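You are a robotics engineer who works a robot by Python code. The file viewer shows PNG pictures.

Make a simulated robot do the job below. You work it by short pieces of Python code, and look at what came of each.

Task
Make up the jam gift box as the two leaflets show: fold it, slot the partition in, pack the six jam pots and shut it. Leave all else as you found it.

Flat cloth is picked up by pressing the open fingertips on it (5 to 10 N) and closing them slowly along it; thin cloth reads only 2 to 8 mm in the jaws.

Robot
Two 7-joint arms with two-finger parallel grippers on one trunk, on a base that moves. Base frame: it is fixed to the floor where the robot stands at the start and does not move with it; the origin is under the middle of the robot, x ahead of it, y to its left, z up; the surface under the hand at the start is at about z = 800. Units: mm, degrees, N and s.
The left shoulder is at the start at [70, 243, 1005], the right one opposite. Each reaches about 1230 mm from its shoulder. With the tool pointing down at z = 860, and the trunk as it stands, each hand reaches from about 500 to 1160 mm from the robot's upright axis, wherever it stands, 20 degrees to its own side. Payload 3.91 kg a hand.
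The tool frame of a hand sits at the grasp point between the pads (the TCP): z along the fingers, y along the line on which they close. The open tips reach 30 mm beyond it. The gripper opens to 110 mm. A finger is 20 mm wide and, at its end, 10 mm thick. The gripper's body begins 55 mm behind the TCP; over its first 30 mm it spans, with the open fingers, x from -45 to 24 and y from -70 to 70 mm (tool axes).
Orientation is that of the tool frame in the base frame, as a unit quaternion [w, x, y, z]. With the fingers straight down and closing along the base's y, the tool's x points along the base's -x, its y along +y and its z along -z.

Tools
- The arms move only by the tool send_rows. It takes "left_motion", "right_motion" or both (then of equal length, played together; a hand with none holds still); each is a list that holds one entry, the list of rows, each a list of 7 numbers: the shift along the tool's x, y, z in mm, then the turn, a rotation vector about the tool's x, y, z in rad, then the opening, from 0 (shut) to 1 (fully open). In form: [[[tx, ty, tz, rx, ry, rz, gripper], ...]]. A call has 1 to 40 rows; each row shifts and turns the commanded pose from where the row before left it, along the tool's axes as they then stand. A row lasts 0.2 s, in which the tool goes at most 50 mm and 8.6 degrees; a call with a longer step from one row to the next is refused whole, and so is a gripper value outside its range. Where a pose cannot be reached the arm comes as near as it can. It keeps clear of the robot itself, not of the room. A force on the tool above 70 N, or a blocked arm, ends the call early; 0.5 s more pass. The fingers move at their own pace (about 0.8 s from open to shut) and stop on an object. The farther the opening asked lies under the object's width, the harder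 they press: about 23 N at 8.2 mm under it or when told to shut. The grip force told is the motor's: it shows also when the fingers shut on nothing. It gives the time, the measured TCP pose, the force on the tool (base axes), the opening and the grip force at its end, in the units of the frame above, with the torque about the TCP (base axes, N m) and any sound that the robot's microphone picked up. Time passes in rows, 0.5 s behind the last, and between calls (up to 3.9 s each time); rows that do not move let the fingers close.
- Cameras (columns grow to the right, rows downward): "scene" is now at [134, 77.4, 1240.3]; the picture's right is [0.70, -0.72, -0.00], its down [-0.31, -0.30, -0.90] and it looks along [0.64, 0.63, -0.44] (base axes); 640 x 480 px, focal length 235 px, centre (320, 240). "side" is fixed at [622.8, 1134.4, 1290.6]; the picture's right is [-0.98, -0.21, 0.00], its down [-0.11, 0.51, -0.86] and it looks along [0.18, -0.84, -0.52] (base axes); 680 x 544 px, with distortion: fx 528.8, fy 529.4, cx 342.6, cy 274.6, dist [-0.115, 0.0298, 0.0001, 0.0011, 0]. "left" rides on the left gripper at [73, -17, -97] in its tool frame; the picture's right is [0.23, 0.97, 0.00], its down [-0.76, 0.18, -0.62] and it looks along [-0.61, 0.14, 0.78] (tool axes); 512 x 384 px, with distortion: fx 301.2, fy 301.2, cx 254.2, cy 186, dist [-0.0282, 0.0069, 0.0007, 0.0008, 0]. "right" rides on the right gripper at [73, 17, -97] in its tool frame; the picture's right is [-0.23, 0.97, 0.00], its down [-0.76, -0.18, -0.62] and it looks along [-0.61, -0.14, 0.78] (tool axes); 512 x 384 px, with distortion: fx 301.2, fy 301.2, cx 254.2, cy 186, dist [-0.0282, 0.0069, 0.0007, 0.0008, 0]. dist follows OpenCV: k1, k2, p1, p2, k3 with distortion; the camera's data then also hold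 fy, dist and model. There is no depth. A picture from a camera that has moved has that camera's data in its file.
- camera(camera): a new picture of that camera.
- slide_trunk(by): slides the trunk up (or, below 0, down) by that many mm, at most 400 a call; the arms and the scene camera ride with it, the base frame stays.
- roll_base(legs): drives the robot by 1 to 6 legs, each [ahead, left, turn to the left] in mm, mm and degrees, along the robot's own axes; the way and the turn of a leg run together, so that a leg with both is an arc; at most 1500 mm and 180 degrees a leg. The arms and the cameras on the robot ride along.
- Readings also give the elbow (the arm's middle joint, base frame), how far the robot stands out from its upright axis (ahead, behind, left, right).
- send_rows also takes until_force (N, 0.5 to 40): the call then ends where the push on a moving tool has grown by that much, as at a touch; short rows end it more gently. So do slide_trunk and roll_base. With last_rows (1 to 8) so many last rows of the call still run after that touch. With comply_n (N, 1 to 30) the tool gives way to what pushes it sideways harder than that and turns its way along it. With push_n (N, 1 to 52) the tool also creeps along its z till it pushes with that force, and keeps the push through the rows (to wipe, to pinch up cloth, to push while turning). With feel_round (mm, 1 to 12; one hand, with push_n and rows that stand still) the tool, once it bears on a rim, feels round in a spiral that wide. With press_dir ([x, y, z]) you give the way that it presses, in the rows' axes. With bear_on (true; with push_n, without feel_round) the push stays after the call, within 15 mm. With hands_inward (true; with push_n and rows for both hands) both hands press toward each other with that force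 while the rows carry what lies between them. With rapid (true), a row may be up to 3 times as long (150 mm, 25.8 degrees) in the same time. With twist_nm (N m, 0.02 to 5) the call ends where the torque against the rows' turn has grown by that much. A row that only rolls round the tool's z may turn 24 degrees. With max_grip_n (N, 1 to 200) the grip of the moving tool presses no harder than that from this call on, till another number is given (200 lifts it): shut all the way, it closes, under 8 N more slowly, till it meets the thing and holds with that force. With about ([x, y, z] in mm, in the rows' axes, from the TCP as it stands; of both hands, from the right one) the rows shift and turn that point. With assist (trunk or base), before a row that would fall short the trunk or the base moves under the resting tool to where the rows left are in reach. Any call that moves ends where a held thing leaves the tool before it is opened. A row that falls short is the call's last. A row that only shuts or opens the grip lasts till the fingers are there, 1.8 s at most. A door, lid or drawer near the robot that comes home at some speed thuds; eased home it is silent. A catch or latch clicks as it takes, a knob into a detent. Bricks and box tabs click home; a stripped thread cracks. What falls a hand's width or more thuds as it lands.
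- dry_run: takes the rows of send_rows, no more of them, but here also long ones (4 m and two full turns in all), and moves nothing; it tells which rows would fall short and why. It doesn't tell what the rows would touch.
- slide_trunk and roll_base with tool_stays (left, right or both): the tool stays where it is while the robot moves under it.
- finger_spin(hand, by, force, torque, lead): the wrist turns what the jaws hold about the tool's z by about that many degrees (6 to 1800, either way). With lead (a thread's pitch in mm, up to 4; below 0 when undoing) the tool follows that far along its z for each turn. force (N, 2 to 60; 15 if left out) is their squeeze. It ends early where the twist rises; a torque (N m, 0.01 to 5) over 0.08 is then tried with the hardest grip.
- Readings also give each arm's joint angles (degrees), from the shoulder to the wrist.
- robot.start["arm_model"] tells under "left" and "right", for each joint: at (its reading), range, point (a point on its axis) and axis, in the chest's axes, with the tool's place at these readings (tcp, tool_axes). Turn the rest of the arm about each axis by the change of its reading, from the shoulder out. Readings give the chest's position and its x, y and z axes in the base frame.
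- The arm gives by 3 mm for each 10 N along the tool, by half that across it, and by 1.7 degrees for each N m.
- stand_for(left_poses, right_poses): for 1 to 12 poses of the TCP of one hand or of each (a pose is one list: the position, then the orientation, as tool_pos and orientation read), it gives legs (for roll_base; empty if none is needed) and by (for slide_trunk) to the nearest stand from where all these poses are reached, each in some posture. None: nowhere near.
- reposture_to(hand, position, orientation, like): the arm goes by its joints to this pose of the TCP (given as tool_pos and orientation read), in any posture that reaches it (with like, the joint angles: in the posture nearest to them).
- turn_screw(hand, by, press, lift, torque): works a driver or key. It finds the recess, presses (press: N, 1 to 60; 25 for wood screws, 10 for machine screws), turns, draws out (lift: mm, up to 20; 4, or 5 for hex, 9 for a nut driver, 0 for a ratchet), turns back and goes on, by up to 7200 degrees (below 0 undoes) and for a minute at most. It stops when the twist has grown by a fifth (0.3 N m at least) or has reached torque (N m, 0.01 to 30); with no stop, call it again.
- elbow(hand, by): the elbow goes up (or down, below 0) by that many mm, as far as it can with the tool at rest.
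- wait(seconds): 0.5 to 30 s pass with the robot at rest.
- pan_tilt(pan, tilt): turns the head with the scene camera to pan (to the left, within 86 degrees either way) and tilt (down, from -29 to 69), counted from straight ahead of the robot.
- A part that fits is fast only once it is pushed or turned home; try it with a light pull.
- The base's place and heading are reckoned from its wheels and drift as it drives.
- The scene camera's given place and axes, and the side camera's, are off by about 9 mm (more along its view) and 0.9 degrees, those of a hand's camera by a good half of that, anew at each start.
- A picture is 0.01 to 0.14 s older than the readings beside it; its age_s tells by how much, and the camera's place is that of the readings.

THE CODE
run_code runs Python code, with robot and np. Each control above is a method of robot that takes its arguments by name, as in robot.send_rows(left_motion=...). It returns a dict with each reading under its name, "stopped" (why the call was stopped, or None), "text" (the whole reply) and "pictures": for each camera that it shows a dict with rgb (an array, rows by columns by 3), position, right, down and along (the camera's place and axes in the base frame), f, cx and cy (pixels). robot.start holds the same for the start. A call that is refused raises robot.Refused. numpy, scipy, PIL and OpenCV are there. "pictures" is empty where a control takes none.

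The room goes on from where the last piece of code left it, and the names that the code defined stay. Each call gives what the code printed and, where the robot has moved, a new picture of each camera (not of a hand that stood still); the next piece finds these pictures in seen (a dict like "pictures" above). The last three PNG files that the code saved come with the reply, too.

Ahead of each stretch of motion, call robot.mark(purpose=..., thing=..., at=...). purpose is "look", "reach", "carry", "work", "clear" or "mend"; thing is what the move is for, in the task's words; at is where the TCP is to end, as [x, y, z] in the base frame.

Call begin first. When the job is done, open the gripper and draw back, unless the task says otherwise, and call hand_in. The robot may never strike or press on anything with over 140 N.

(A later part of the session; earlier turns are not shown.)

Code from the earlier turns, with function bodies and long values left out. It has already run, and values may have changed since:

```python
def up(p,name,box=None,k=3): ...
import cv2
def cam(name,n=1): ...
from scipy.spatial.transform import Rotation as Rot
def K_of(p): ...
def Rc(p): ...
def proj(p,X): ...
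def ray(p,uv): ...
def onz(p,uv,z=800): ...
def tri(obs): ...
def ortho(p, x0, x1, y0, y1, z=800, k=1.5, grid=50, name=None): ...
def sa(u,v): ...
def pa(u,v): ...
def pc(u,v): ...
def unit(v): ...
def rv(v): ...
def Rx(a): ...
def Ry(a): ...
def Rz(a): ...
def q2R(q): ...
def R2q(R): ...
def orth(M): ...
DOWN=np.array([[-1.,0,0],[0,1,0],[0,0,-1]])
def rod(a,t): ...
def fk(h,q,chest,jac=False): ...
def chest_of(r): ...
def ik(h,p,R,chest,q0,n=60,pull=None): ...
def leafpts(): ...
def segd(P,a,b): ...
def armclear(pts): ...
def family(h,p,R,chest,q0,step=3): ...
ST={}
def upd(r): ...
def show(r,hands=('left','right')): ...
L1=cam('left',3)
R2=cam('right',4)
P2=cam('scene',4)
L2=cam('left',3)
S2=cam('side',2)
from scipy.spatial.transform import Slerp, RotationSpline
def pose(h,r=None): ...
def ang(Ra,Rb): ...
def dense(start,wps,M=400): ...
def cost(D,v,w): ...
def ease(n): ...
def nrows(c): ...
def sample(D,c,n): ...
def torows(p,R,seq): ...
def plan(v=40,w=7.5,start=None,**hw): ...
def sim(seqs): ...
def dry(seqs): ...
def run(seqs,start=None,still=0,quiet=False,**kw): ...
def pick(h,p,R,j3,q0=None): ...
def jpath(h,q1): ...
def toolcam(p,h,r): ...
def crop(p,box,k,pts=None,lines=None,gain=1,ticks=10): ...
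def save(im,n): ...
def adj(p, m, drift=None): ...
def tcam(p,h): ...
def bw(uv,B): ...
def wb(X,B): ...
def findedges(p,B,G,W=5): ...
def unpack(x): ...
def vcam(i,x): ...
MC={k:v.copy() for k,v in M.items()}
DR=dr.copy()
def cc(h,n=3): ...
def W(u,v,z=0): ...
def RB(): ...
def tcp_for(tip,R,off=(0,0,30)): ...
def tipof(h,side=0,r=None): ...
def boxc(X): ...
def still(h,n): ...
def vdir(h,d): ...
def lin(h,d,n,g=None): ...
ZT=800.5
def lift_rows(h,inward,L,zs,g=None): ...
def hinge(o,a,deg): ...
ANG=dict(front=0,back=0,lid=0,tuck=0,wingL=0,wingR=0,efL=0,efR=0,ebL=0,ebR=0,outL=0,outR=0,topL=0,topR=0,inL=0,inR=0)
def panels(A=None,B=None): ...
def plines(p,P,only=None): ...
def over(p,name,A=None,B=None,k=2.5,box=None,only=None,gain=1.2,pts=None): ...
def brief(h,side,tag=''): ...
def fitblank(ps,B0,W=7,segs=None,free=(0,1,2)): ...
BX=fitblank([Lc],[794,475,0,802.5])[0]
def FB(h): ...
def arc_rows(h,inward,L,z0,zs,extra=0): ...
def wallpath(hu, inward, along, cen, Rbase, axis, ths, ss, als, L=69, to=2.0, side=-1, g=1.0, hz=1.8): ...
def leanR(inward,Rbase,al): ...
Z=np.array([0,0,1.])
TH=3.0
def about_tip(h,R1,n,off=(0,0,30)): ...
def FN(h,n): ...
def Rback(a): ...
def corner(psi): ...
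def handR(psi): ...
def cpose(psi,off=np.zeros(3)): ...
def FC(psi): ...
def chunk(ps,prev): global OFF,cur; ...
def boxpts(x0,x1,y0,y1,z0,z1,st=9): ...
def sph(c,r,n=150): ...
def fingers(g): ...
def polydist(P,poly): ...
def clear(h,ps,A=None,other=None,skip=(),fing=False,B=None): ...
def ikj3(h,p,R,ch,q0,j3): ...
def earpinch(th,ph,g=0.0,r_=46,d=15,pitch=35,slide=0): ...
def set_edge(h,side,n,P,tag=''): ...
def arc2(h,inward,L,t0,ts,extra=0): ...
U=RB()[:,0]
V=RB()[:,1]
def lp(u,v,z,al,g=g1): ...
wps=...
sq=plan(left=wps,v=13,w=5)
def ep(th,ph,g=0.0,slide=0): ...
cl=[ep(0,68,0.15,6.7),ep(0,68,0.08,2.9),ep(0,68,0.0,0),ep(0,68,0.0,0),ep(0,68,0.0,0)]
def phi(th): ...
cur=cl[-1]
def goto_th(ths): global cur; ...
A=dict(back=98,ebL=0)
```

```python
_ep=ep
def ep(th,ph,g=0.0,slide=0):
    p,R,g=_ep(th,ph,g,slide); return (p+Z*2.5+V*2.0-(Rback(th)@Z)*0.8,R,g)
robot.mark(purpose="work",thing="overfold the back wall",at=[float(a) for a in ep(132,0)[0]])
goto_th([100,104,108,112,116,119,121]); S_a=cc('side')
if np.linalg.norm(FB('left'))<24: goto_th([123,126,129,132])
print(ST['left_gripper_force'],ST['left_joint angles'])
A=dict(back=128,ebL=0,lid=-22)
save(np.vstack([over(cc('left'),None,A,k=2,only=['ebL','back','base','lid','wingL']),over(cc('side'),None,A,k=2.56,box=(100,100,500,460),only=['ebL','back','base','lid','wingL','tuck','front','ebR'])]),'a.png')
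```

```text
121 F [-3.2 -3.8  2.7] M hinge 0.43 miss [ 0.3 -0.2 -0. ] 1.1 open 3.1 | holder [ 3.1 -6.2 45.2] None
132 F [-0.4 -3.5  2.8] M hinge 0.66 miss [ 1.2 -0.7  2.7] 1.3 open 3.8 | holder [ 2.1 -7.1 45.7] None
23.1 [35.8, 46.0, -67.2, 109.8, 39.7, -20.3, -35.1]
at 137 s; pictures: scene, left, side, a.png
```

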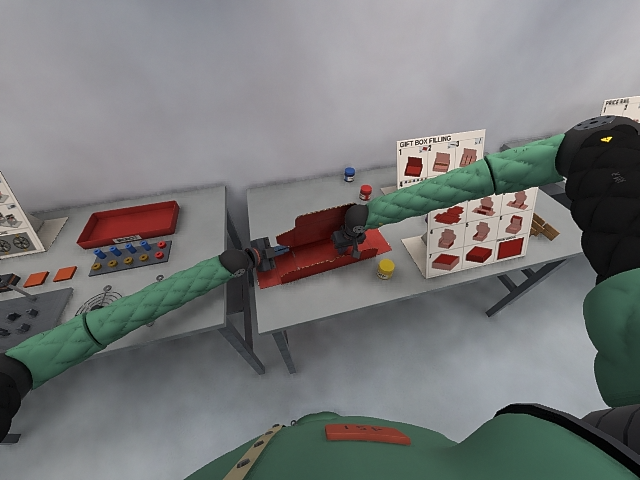

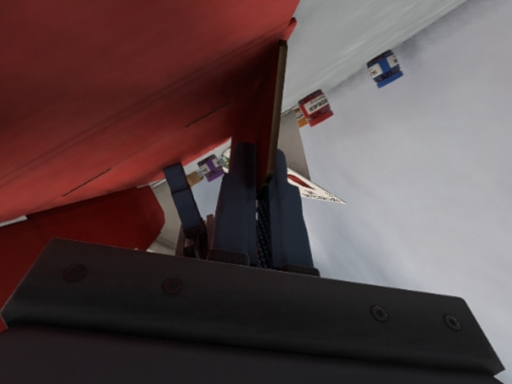

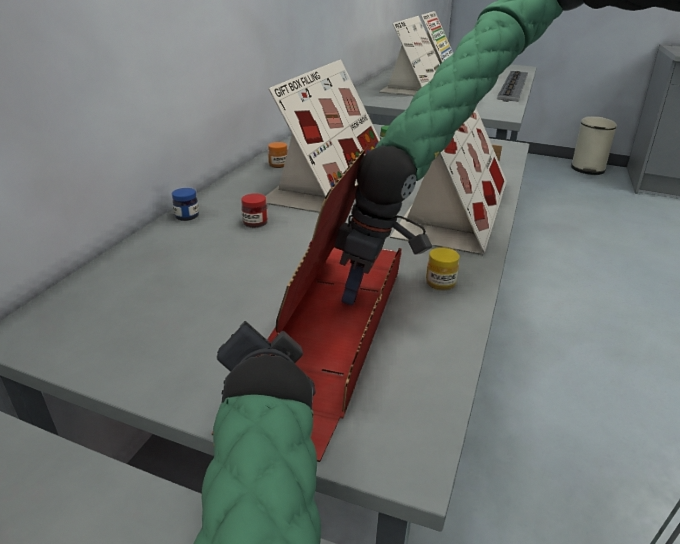

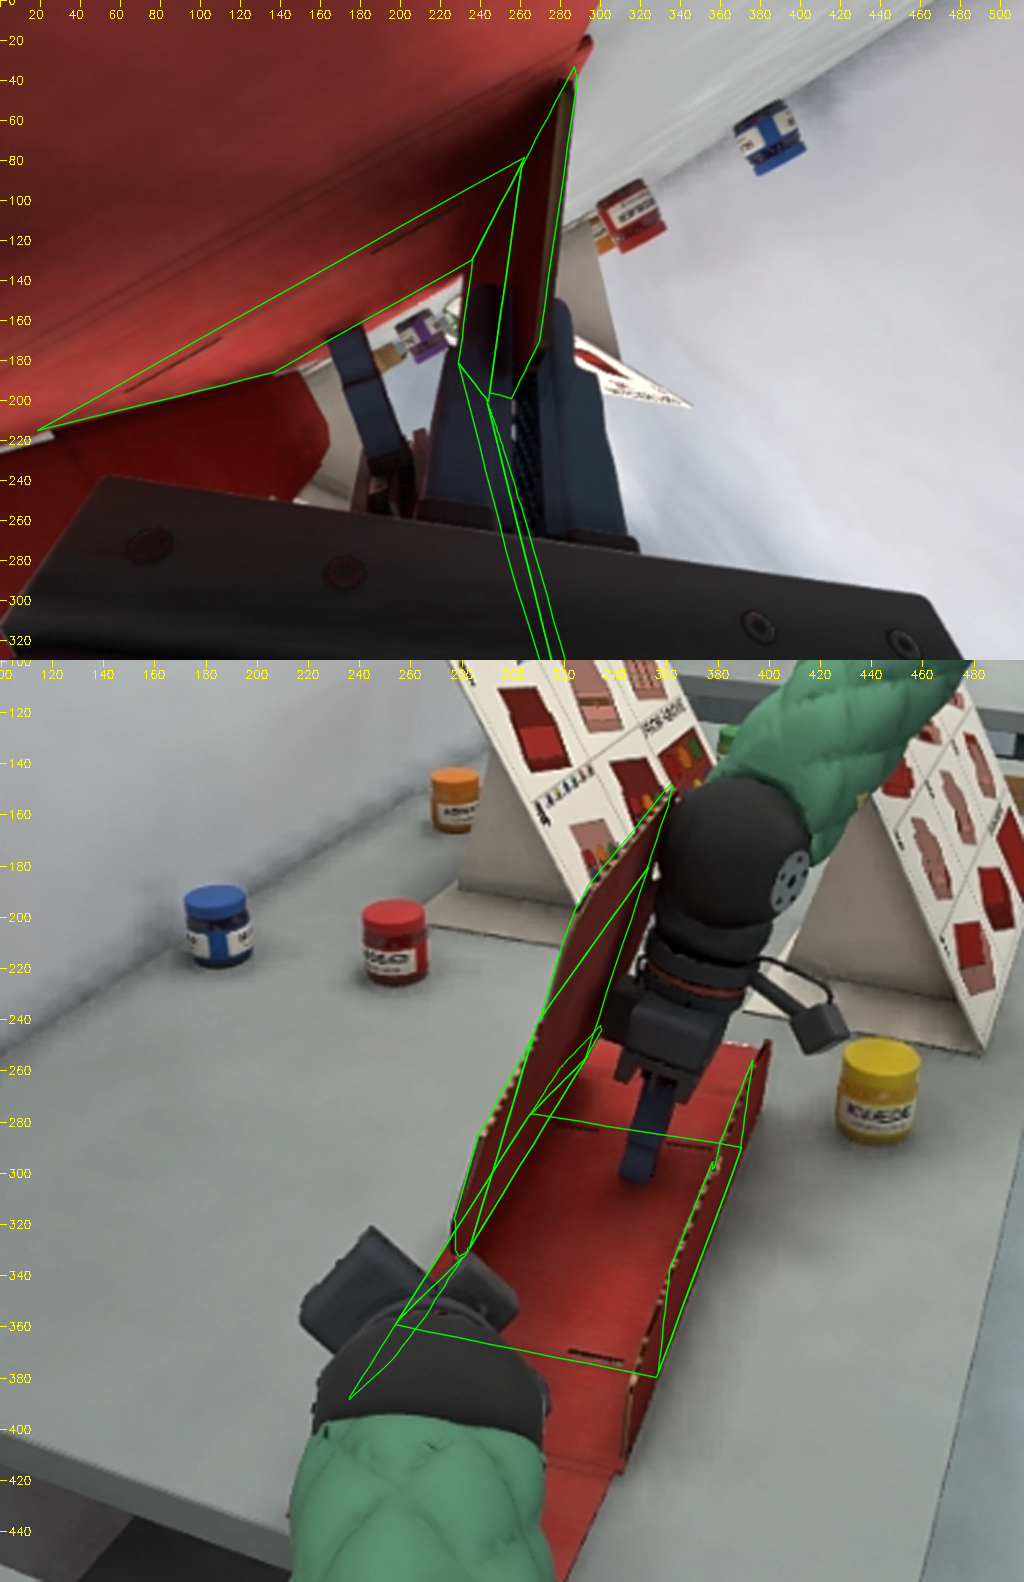

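```python
robot.mark(purpose="work",thing="let the back wall spring back",at=[float(a) for a in ep(88,0)[0]])
goto_th([130,126,121,115,109,103,97,92,89,88])
R88=cur[1]; pz=R88[:,2]
robot.mark(purpose="clear",thing="left back ear",at=[float(a) for a in cur[0]-pz*70])
sq=[(cur[0],R88,0.3),(cur[0],R88,0.45),(cur[0]-pz*5,R88,0.5),(cur[0]-pz*18,R88,0.5),(cur[0]-pz*36,R88,0.5),(cur[0]-pz*54,R88,0.5),(cur[0]-pz*66,R88,0.5),(cur[0]-pz*70,R88,0.5)]
r=run({'left':sq},start={'left':cur[:2]},still=1)
A=dict(back=88,ebL=22,lid=-8)
Lb=cc('left'); Sb=cc('side')
save(np.vstack([over(Lb,None,A,k=2,only=['ebL','back','base','lid','wingL','front','efL']),over(Sb,None,A,k=2.56,box=(100,100,500,460),only=['ebL','back','base','lid','wingL','tuck','front','ebR','efL'])]),'a.png')
```

```text
88 F [-4.7 -0.6  0. ] M hinge 0.02 miss [ 1.3 -0.3  0.4] 0.7 open 2.5 | holder [ 1.7 -6.4 45.8] None
t 143.2 stopped: None
  left p [865.9, 688.5, 905.5] z [-0.047, -0.818, -0.574] y [0.999, -0.033, -0.034] F [0.3, 0.4, 0.2] M [-0.01, -0.02, -0.02] open 55.3 g 0.1
     q [53.2, 51.5, -76.2, 104.0, 103.4, -34.7, -47.3] elb [647.0, 1282.8, 1121.2] leafclear 638
  right p [750.1, 418.1, 833.9] z [0.22, 0.118, -0.968] y [0.052, 0.99, 0.132] F [1.0, -8.4, 45.6] M [-0.19, 0.16, 0.05] open 0.0 g 18.2
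     q [88.6, 42.0, -124.7, 109.8, -114.8, 44.9, -112.5] elb [445.3, 65.8, 1301.3] leafclear 82
  >> left joints allow a turn about the tool's z of: [120.0, -260.0]
   miss left [ 2.3 -0.4  0.6] 0.33
at 143 s; pictures: scene, left, side, a.png
```

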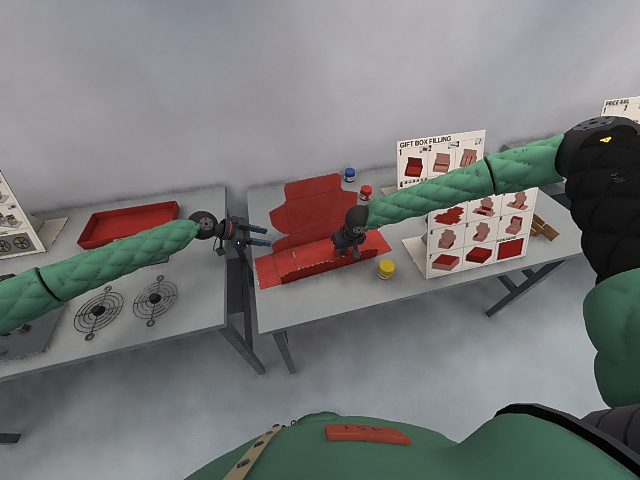

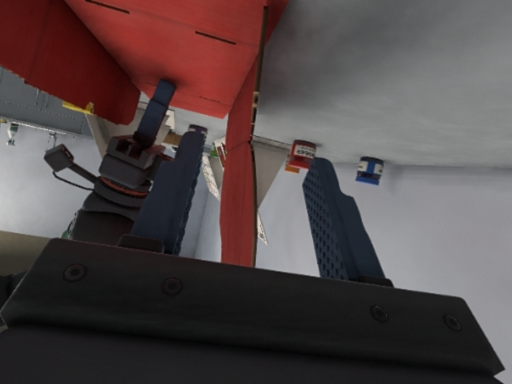

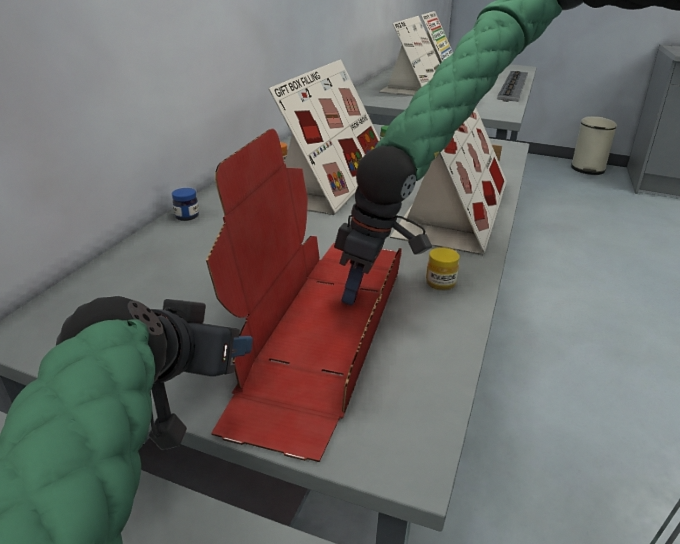

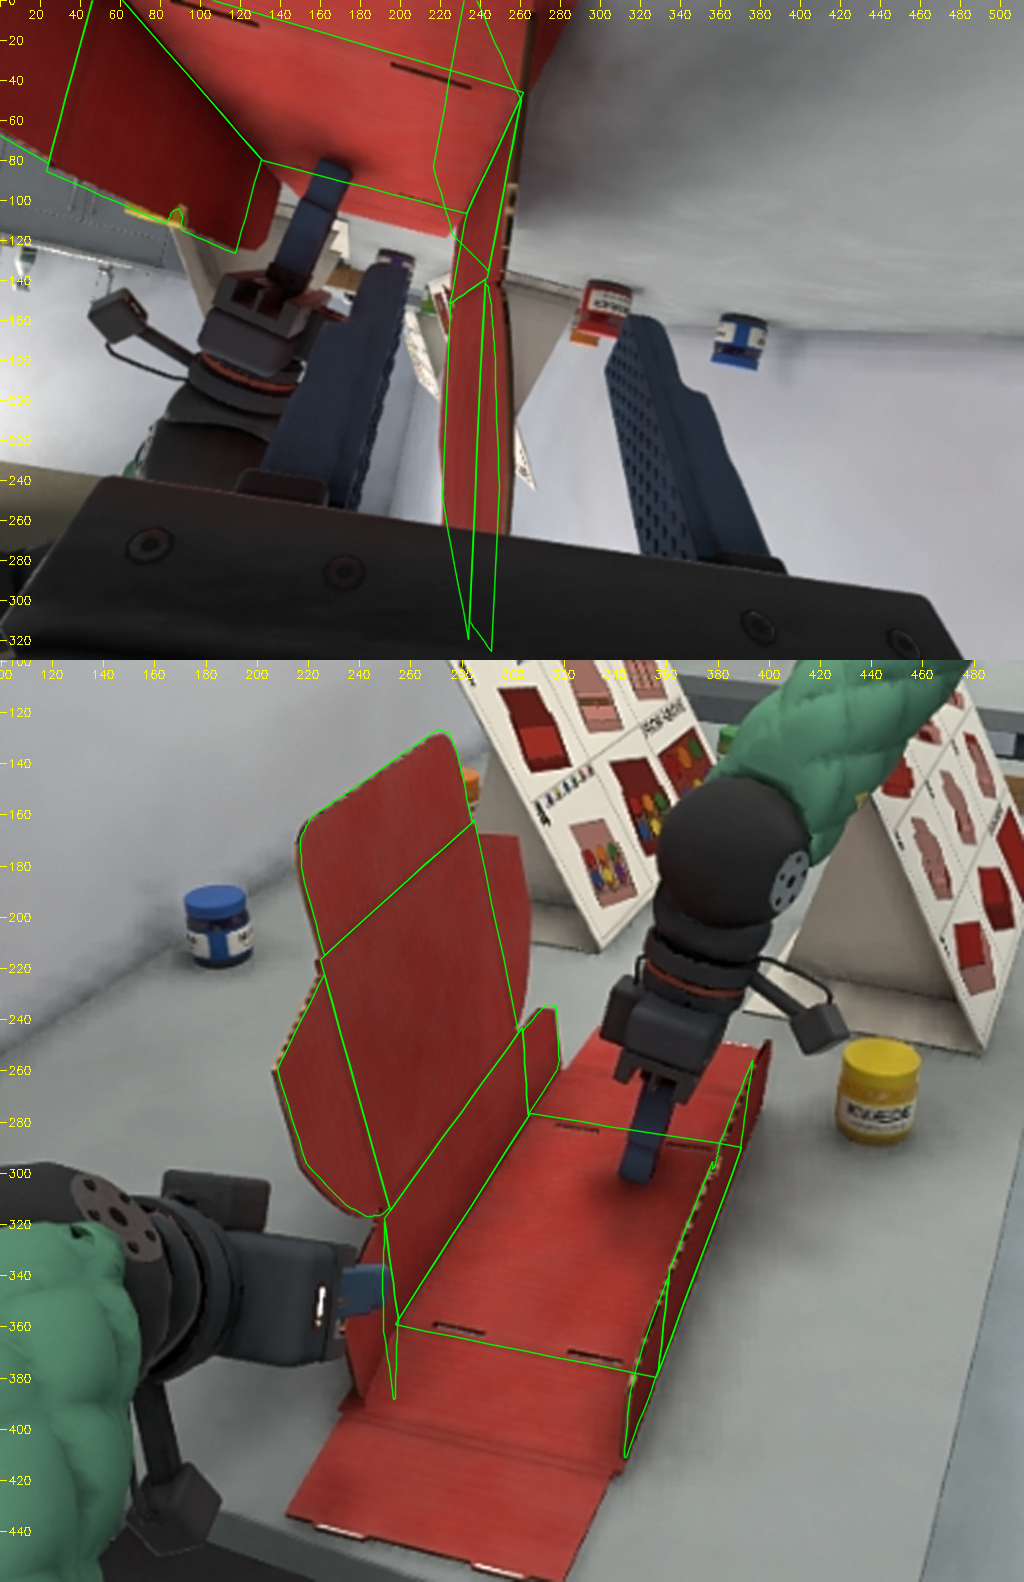

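```python
_hinge=hinge
def hinge(o,a,deg): return _hinge([o[0],o[1],TH],a,deg)
ANG.update(front=87,back=88,lid=-8,ebL=5)
TIPC=np.array([[x,y,30] for x in(-10,10) for y in(-10,10)],float)
def ear_pose(sg,su,ph,R,d=50,z=24,gap=0):
    # sg: +1 left, -1 right; su: +1 back, -1 front
    t=np.radians(ph); l=sg*V*np.cos(t)-su*U*np.sin(t); n=su*U*np.cos(t)+sg*V*np.sin(t)
    H=W(su*75.5,sg*112.5,z); off=(TIPC-[0,0,30])@R.T
    tip=H+l*d+n*(3+gap-(off@n).min()); return (tcp_for(tip,R),R,0.0)
RE=RB()@Ry(-10)@Rx(-42)@DOWN; print(RE[:,2])
def tp(u,v,z,R,g=0.0): return (tcp_for(W(u,v,z),R),R,g)
Rmid=Slerp([0,1],Rot.from_matrix([pose('left')[1],RE]))([0.45,0.85]).as_matrix()
app=plan(left=[tp(88,212,72,Rmid[0],0.1),tp(99,205,42,Rmid[1]),tp(100,180,26,RE),ear_pose(1,1,0,RE,gap=6)],v=25)['left']
PH=[5,13,24,36,49,62,75,88,100,110,118,123,125]
sw1=[ear_pose(1,1,a,RE) for a in PH]
for ps in app[::2]: print('app',boxc(ps[0]+ps[1]@[0,0,30]),clear('left',ps))
for a,ps in list(zip(PH,sw1))[::2]: print(a,boxc(ps[0]+ps[1]@[0,0,30]),clear('left',ps,dict(ebL=a),skip=('ebL',)))
sim({'left':app+sw1})
```

```text
[ 0.1 -0.7 -0.7]
app [ 78.3 189.5  87.5] body wingL 79 | fing ebL 34 | table 81/77.3 | hand 194
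app [ 80.6 198.6  84.9] body wingL 88 | fing ebL 33 | table 84/71.9 | hand 203
app [ 84.6 208.8  78.4] body wingL 92 | fing ebL 33 | table 88/63.9 | hand 217
app [ 89.1 212.1  70. ] body wingL 83 | fing ebL 29 | table 78/56.9 | hand 227
app [ 95.2 210.6  57.7] body wingL 64 | fing ebL 24 | table 64/45.8 | hand 233
app [ 99.  205.2  42.4] body wingL 47 | fing ebL 21 | table 51/32.8 | hand 233
app [100.  179.8  26. ] body wingL 20 | fing ebL 10 | table 39/17.6 | hand 205
app [ 95.5 162.5  24. ] body wingL 4 | fing ebL 4 | table 37/15.7 | hand 187
5 [ 85.7 163.6  24. ] body wingL 4 | fing outL 13 | table 37/15.7 | hand 185
24 [ 69.9 164.7  24. ] body wingL 15 | fing outL 13 | table 37/15.7 | hand 182
49 [ 48.2 157.3  24. ] body wingL 34 | fing outL 13 | table 37/15.7 | hand 172
75 [ 30.6 138.   24. ] body inL 34 | fing outL 13 | table 37/15.7 | hand 152
100 [ 24.2 115.5  24. ] body wingL 34 | fing outL 13 | table 37/15.7 | hand 130
118 [ 24.9 101.1  24. ] body wingL 30 | fing base 13 | table 37/15.7 | hand 115
125 [26.5 95.3 24. ] body wingL 28 | fing base 13 | table 37/15.7 | hand 110
 sim left 28 rows q [ 56.8  42.1 -87.1 106.6  61.7 -35.7  73.9] elb [ 687.6 1200.2 1101.9] minclear 506 err 0.0
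at 143 s; pictures: none, as the robot has not moved
```

```python
RE=RB()@Ry(-10)@Rx(-47)@DOWN
Rmid=Slerp([0,1],Rot.from_matrix([pose('left')[1],RE]))([0.45,0.85]).as_matrix()
app=plan(left=[tp(88,212,72,Rmid[0],0.1),tp(99,205,42,Rmid[1]),tp(100,180,26,RE),ear_pose(1,1,0,RE,gap=6)],v=25)['left']
sw1=[ear_pose(1,1,a,RE) for a in PH]
print(clear('left',app[-1]))
robot.mark(purpose="work",thing="fold in the left back ear",at=[float(a) for a in sw1[-1][0]])
r=run({'left':app+sw1},still=1,quiet=True); brief('left',0,'ear in'); Sa=cc('side',1); La=cc('left',1)
rt=plan(left=[tp(22,125,26,RE),tp(0,170,34,RE),tp(-50,206,36,RE),tp(-95,202,30,RE),tp(-102,178,25,RE),ear_pose(1,-1,0,RE,gap=7)],v=25,start={'left':sw1[-1][:2]})['left']
for ps in rt[::2]: print('rt',boxc(ps[0]+ps[1]@[0,0,30]),clear('left',ps,dict(ebL=90),skip=('ebL',)))
robot.mark(purpose="reach",thing="left front ear",at=[float(a) for a in rt[-1][0]])
r=run({'left':rt},start={'left':sw1[-1][:2]},quiet=True); brief('left',0,'at front ear')
Lb=cc('left'); Sb=cc('side')
on=['ebL','back','base','front','efL']
save(np.vstack([np.hstack([over(La,None,dict(ebL=123),k=1.35,only=on),over(Lb,None,dict(ebL=85),k=1.35,only=on)]),cv2.resize(over(Sb,None,dict(ebL=85),k=4,box=(160,250,460,460),only=on),(1382,968))]),'a.png')
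```

```text
body wingL 13 | fing ebL 4 | table 28/15.1 | hand 196
ear in tip [27.9 94.2 23.8] F [-0.5  0.6 -0.7] M [0.01, -0.01, 0.04] | other F [ 1.6 -5.9 45. ] [750.1, 418.2, 833.8] | 
rt [ 26.3 100.7  24.2] body inL 25 | fing base 12 | table 28/15.3 | hand 124
rt [ 20.9 129.4  26.5] body inL 27 | fing outL 15 | table 30/17.6 | hand 146
rt [ -0.1 170.2  34. ] body inL 40 | fing outL 22 | table 38/25.1 | hand 179
rt [-34.1 201.9  35.8] body inL 62 | fing inL 24 | table 40/26.9 | hand 206
rt [-79.9 203.7  33.2] body inL 65 | fing efL 12 | table 37/24.2 | hand 208
rt [-102.   179.    25.1] body inL 45 | fing efL 13 | table 29/16.2 | hand 189
rt [-96.6 162.5  24. ] body inL 35 | fing efL 7 | table 28/15.1 | hand 173
at front ear tip [-97.5 161.9  24.6] F [ 0.5  0.2 -0.3] M [-0.02, 0.0, -0.01] | other F [ 1.5 -7.2 46.3] [750.1, 418.3, 833.8] |
at 152 s; pictures: scene, left, side, a.png
```

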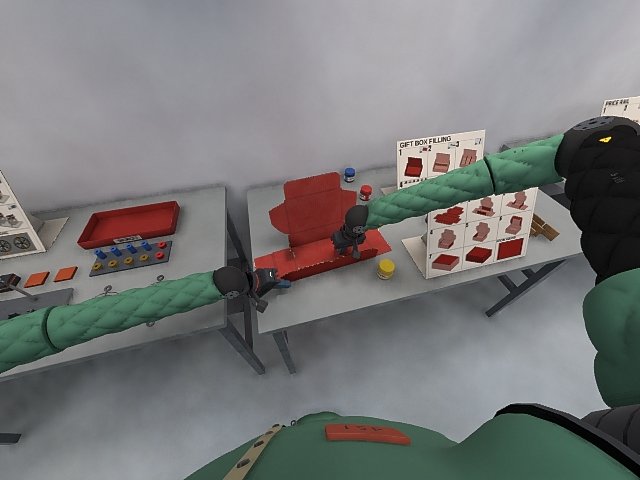

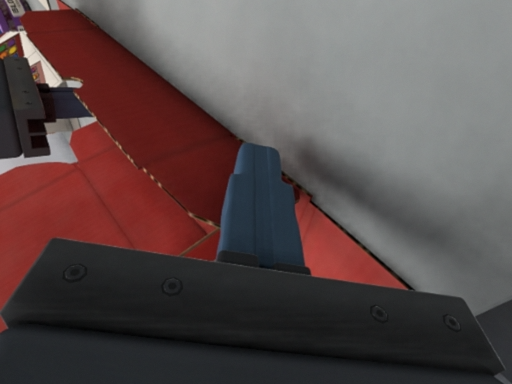

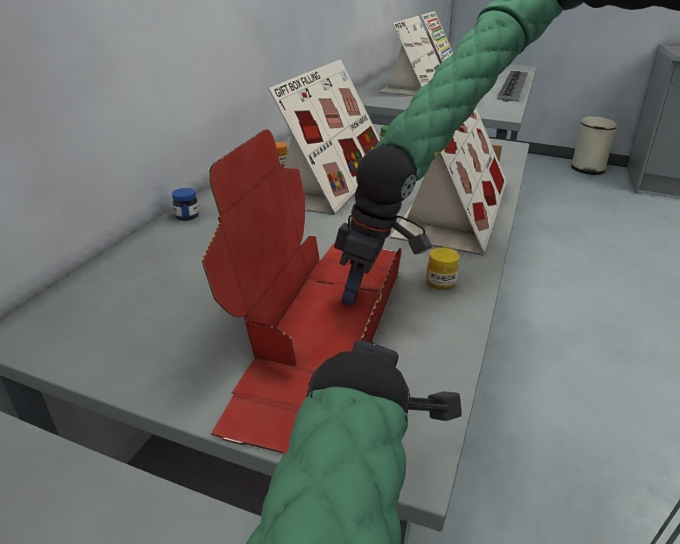

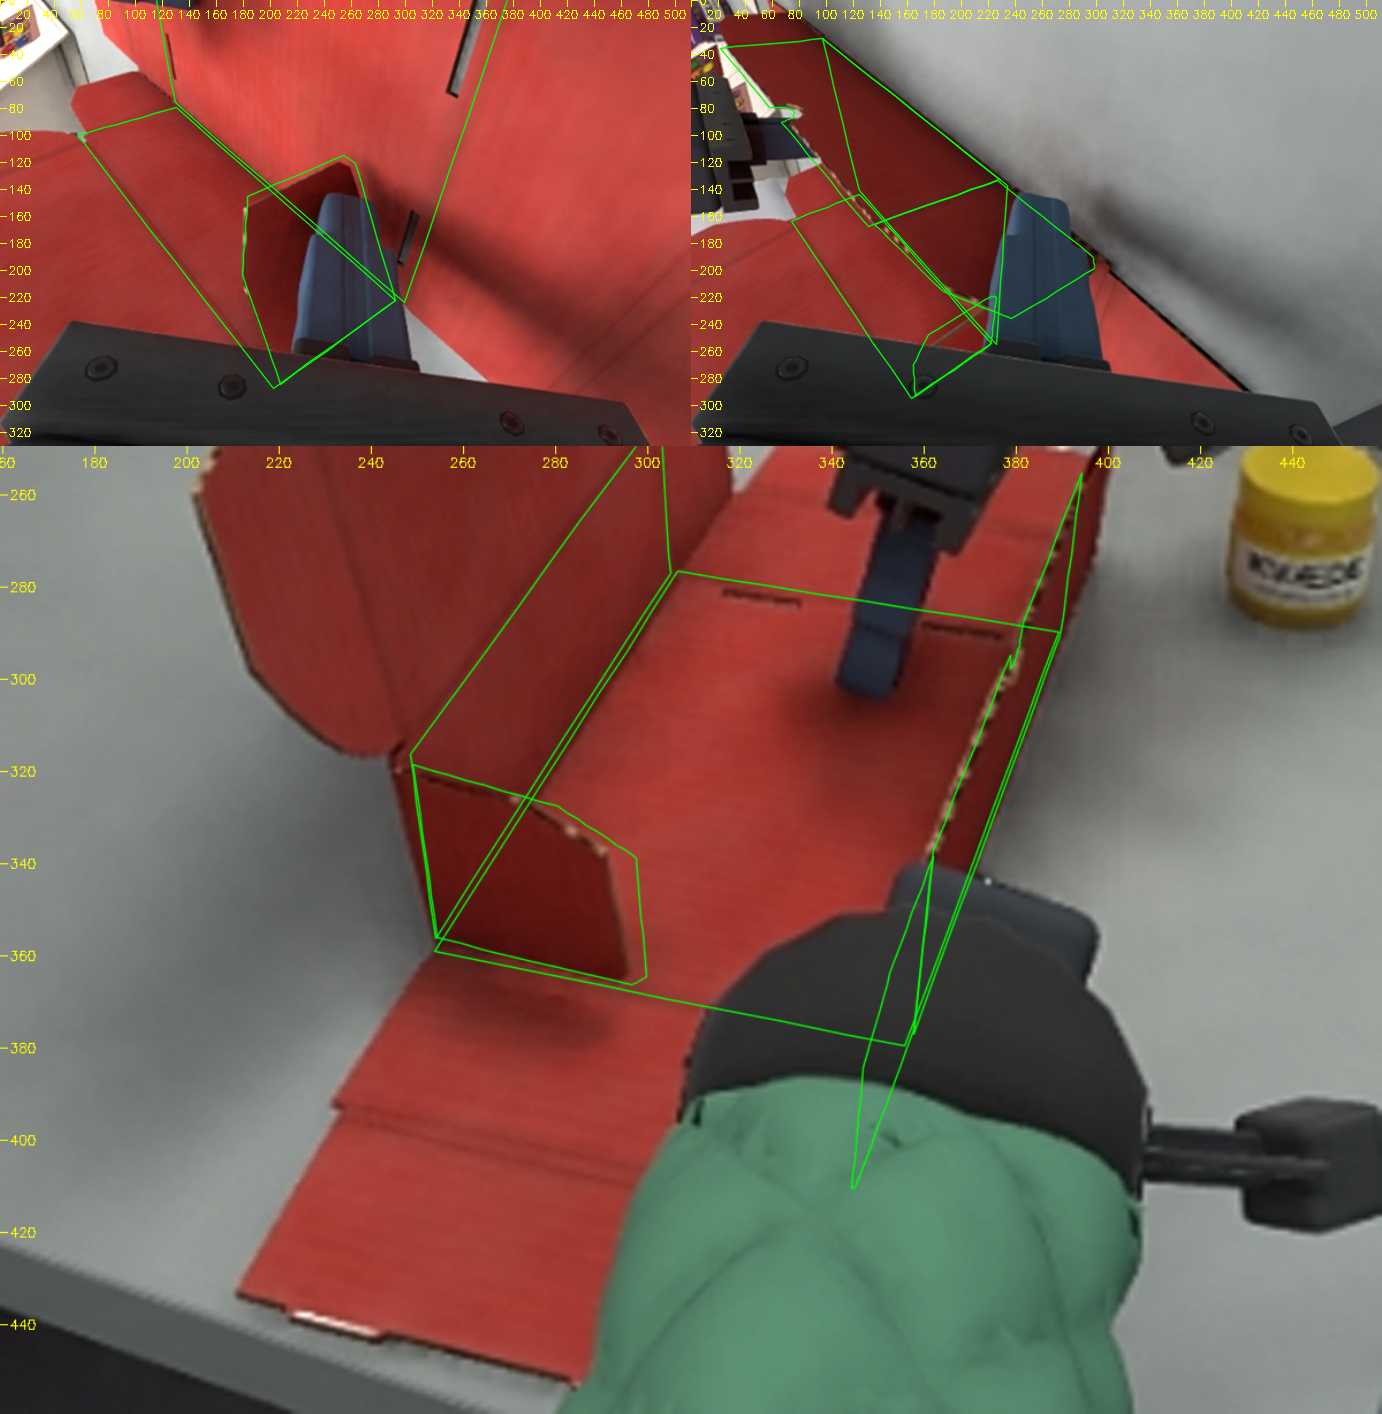

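```python
ANG.update(ebL=86,back=85)
sw2=[ear_pose(1,-1,a,RE) for a in [1,10,22,35,48,61,74,87,99,109,117,122,125]]
for ps in sw2[-3:]: print(clear('left',ps,dict(efL=120),skip=('efL',)))
robot.mark(purpose="work",thing="fold in the left front ear",at=[float(a) for a in sw2[-1][0]])
r=run({'left':sw2},start={'left':rt[-1][:2]},still=1,quiet=True); brief('left',0,'ear in')
Rb=RB()@DOWN; RW=leanR(-V,Rb,2.1); o=(0,55,30)
pl=tcp_for(W(-10,264,14),RW,o)
out=plan(left=[tp(-24,125,26,RE),tp(-20,170,40,leanR(-V,Rb,32),0.4),(pl+Z*14,leanR(-V,Rb,6),1.0),(pl,RW,1.0)],v=28,start={'left':sw2[-1][:2]})['left']
for ps in out[::2]: print('out',boxc(ps[0]+ps[1]@[0,0,30]),round(ps[2],2),clear('left',ps,dict(efL=86)))
```

```text
body inL 25 | fing base 12 | table 28/15.1 | hand 119
body inL 25 | fing base 12 | table 28/15.1 | hand 116
body inL 25 | fing base 12 | table 28/15.1 | hand 114
ear in tip [-26.7  94.9  24.8] F [1.4 0.7 0.5] M [0.0, -0.03, 0.03] | other F [ 1.3 -5.2 46.1] [750.0, 418.3, 833.9] | 
out [-25.6 102.6  24.3] 0.0 body inL 25 | fing efL -1 | table 28/15.3 | hand 119
out [-23.3 134.4  27.3] 0.06 body inL 33 | fing efL 5 | table 36/16.5 | hand 143
out [-20.2 167.8  40.1] 0.37 body inL 72 | fing inL 20 | table 74/23.3 | hand 152
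out [-13.8 192.2  36.1] 0.7 body wingL 72 | fing inL 17 | table 94/20.2 | hand 155
out [-10.  206.5  30.7] 0.98 body efL 62 | fing efL 20 | table 107/23.0 | hand 149
out [-10. 209.  16.] 1.0 body efL 43 | fing inL 12 | table 98/13.6 | hand 147
at 155 s; pictures: scene, left, side
```

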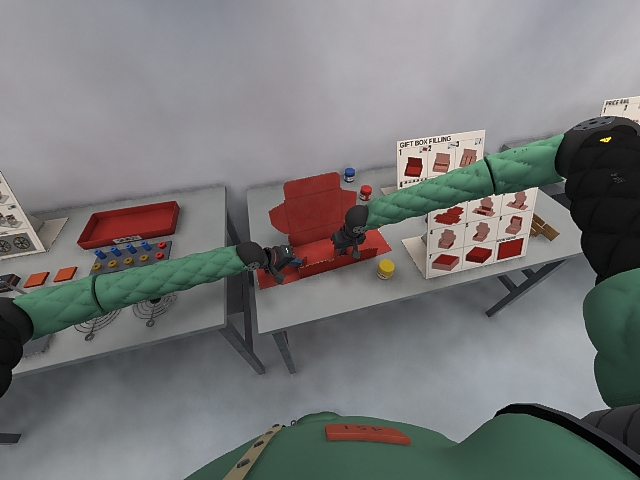

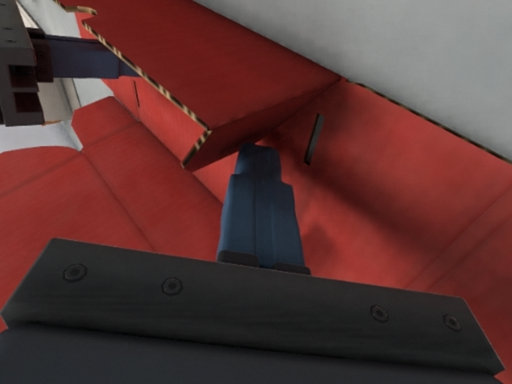

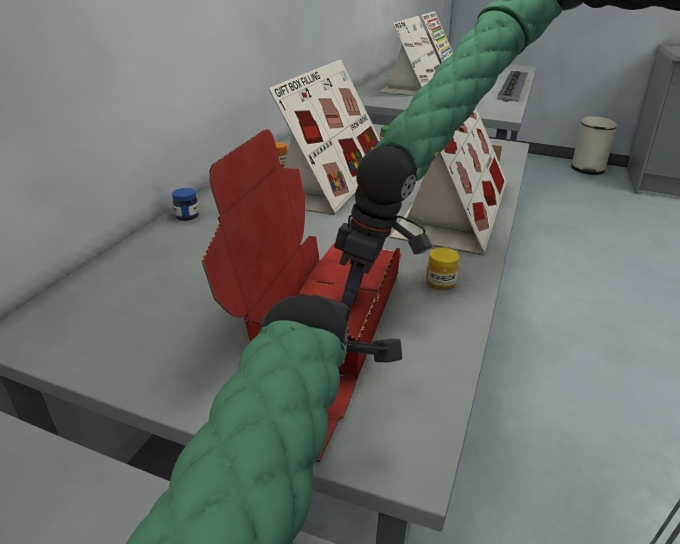

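```python
ANG.update(efL=86)
R30=leanR(-V,Rb,40)
out=plan(left=[tp(-24,125,26,RE),tp(-20,175,42,leanR(-V,Rb,42),0.1),tp(-10,275,70,R30,0.5)],v=30,start={'left':sw2[-1][:2]})['left']
robot.mark(purpose="reach",thing="left side flap",at=[float(a) for a in out[-1][0]])
r=run({'left':out},start={'left':sw2[-1][:2]},still=1)
Lb=cc('left'); Sb=cc('side'); Rb_=cc('right')
on=['ebL','back','base','front','efL','outL','inL']
save(np.vstack([over(Lb,None,k=2.4,only=on),cv2.resize(over(Sb,None,k=4,box=(160,270,460,480),only=on),(1229,860))]),'a.png')
```

```text
t 157.4 stopped: None
  left p [783.5, 777.1, 895.5] z [-0.033, -0.647, -0.762] y [0.043, 0.761, -0.648] F [0.0, -0.4, 0.9] M [0.0, 0.02, -0.03] open 55.1 g 0.0
     q [60.8, 61.7, -89.1, 117.2, 86.0, -37.7, 58.5] elb [618.1, 1349.0, 1189.3] leafclear 675
  right p [750.1, 418.4, 833.9] z [0.22, 0.118, -0.968] y [0.052, 0.99, 0.132] F [1.2, -8.6, 45.2] M [-0.18, 0.13, 0.03] open 0.0 g 18.2
     q [88.8, 42.1, -124.6, 109.8, -114.6, 44.9, -112.7] elb [449.2, 68.5, 1298.1] leafclear 84
  >> left joints allow a turn about the tool's z of: [230.0, -110.0]
   miss left [0.  1.1 2. ] 0.64
at 157 s; pictures: scene, left, side, a.png
```

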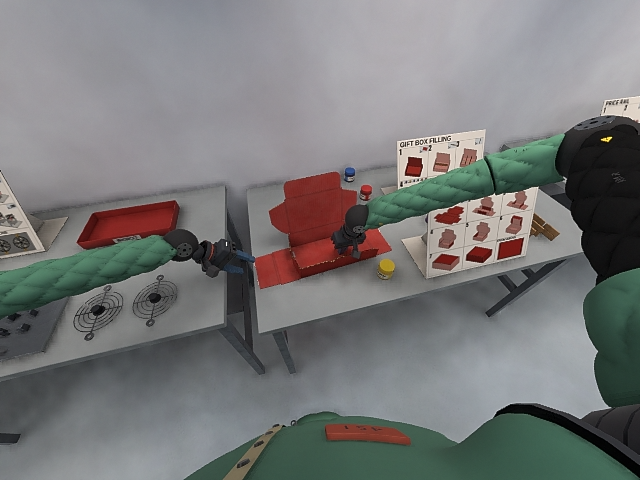

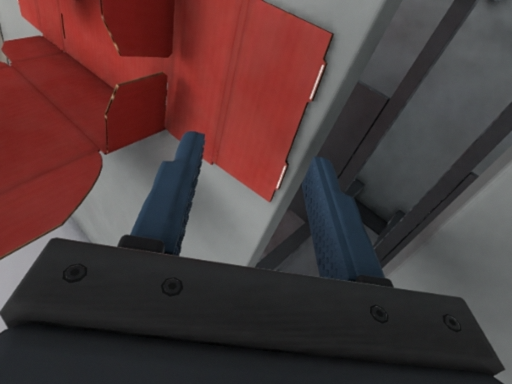

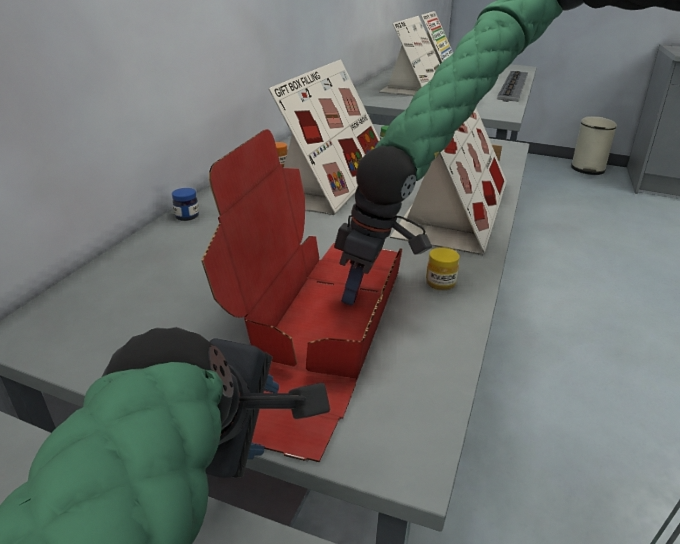

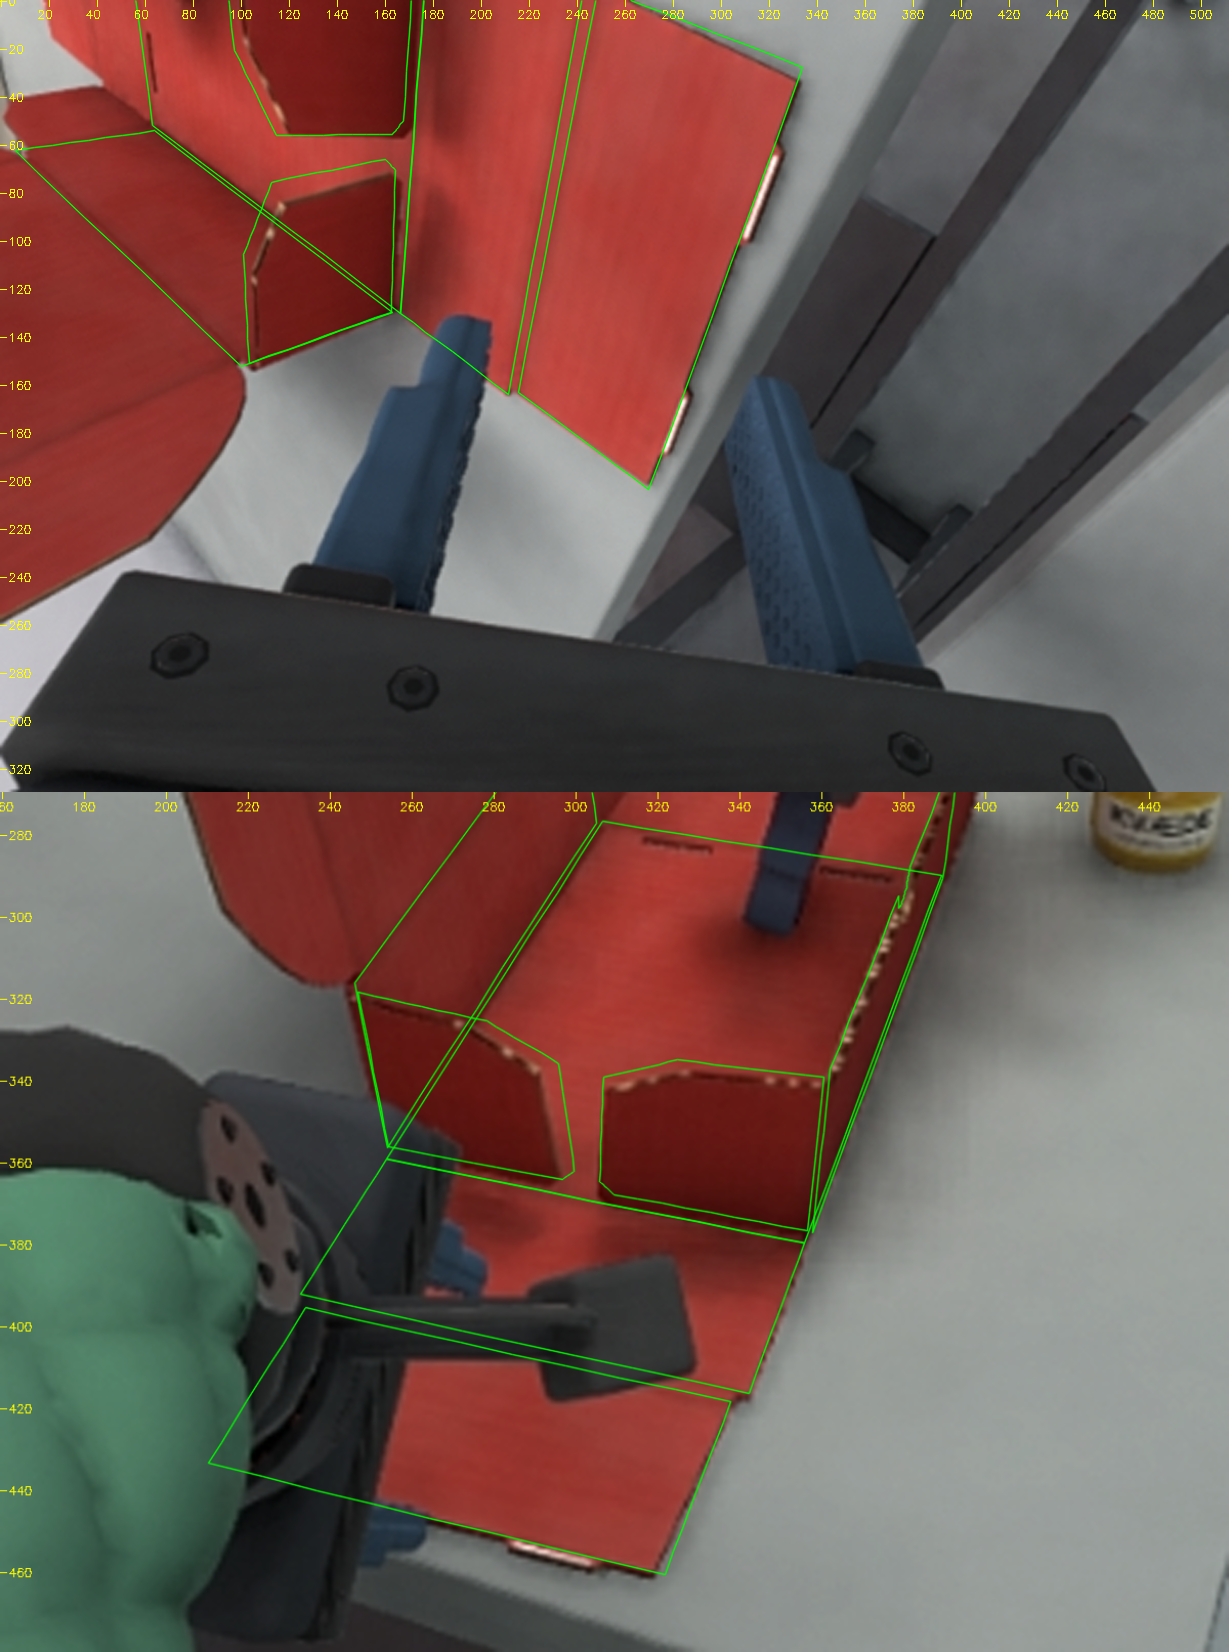

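```python
e1=onz(Lb,[(375,0),(310,135),(247,262)],ZT); e2=onz(Lb,[(510,150),(400,268)],ZT)
print(e1,[boxc(a) for a in e1]); print(e2,[boxc(a) for a in e2])
Sx=adj(S2,MC['side'],DR); print([boxc(a) for a in onz(Sx,[(443,518),(200,437),(0,366)],ZT)]); print([boxc(a) for a in onz(Sx,[(0,413),(200,487),(340,540)],ZT)])
print(fitblank([Lb],[*BX[:3],802],segs=('vi','ui')))
up(Lb,'a.png',(200,0,512,290),4)
```

```text
[[703.6 762.2 800.5]
 [789.  750.9 800.5]
 [947.2 728.4 800.5]] [array([-88.9, 275.4,   0. ]), array([ -3. , 269.6,   0. ]), array([156.4, 257.1,   0. ])]
[[748.5 852.9 800.5]
 [845.6 844.4 800.5]] [array([-49.7, 368.8,   0. ]), array([ 47.7, 366.5,   0. ])]
[array([-212.8,  295.6,    0. ]), array([ 80.3, 267.1,   0. ]), array([419.2, 240.4,   0. ])]
[array([347.1, 313.4,   0. ]), array([ 46.7, 331.4,   0. ]), array([-116.5,  348. ,    0. ])]
(array([774.2, 481.4,  -4. , 802. ]), 16, np.float64(0.6651728009617404))
at 157 s; pictures: a.png
```

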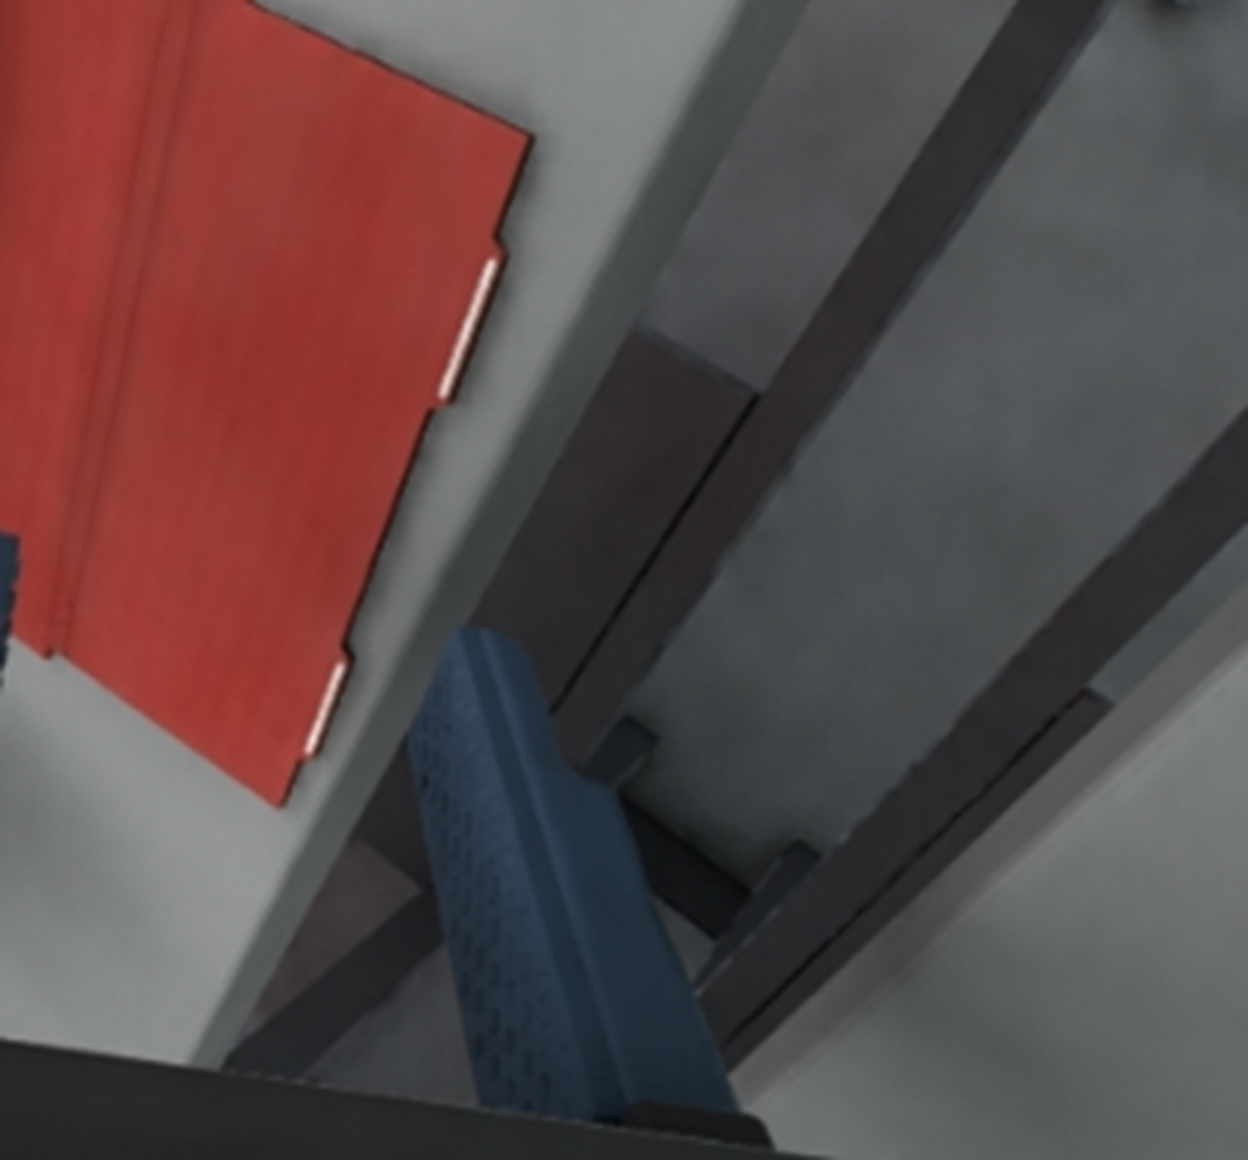

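```python
L1c=adj(L1,MC['left'],DR); L2c=adj(L2,MC['left']); R2c=adj(R2,MC['right'])
print(tri([(L1c,(398,138)),(P2,(226,325))]))
print(tri([(L1c,(367,101)),(P2,(260,335))]))
print('grille',tri([(L1c,(433,208)),(L2c,(218,67))]),tri([(L1c,(478,225)),(L2c,(303,77))]))
save(np.hstack([crop(L1,(340,80,512,300),3),cv2.resize(crop(P2,(130,170,300,390),3),(510,660))]),'a.png')
```

```text
(array([622.1, 854.9, 853.1]), [array([ 0.1, -1.7]), array([-0.6, -1.1])])
(array([576.1, 775.4, 806.6]), [array([ 0.1, -2.2]), array([-0.8, -1.3])])
grille (array([ 794.5, 1057.9,  842.3]), [array([-0.4,  0.4]), array([ 0.2, -0.8])]) (array([ 819.8, 1216.7,  841.3]), [array([-0.,  0.]), array([ 0. , -0.1])])
at 157 s; pictures: a.png
```

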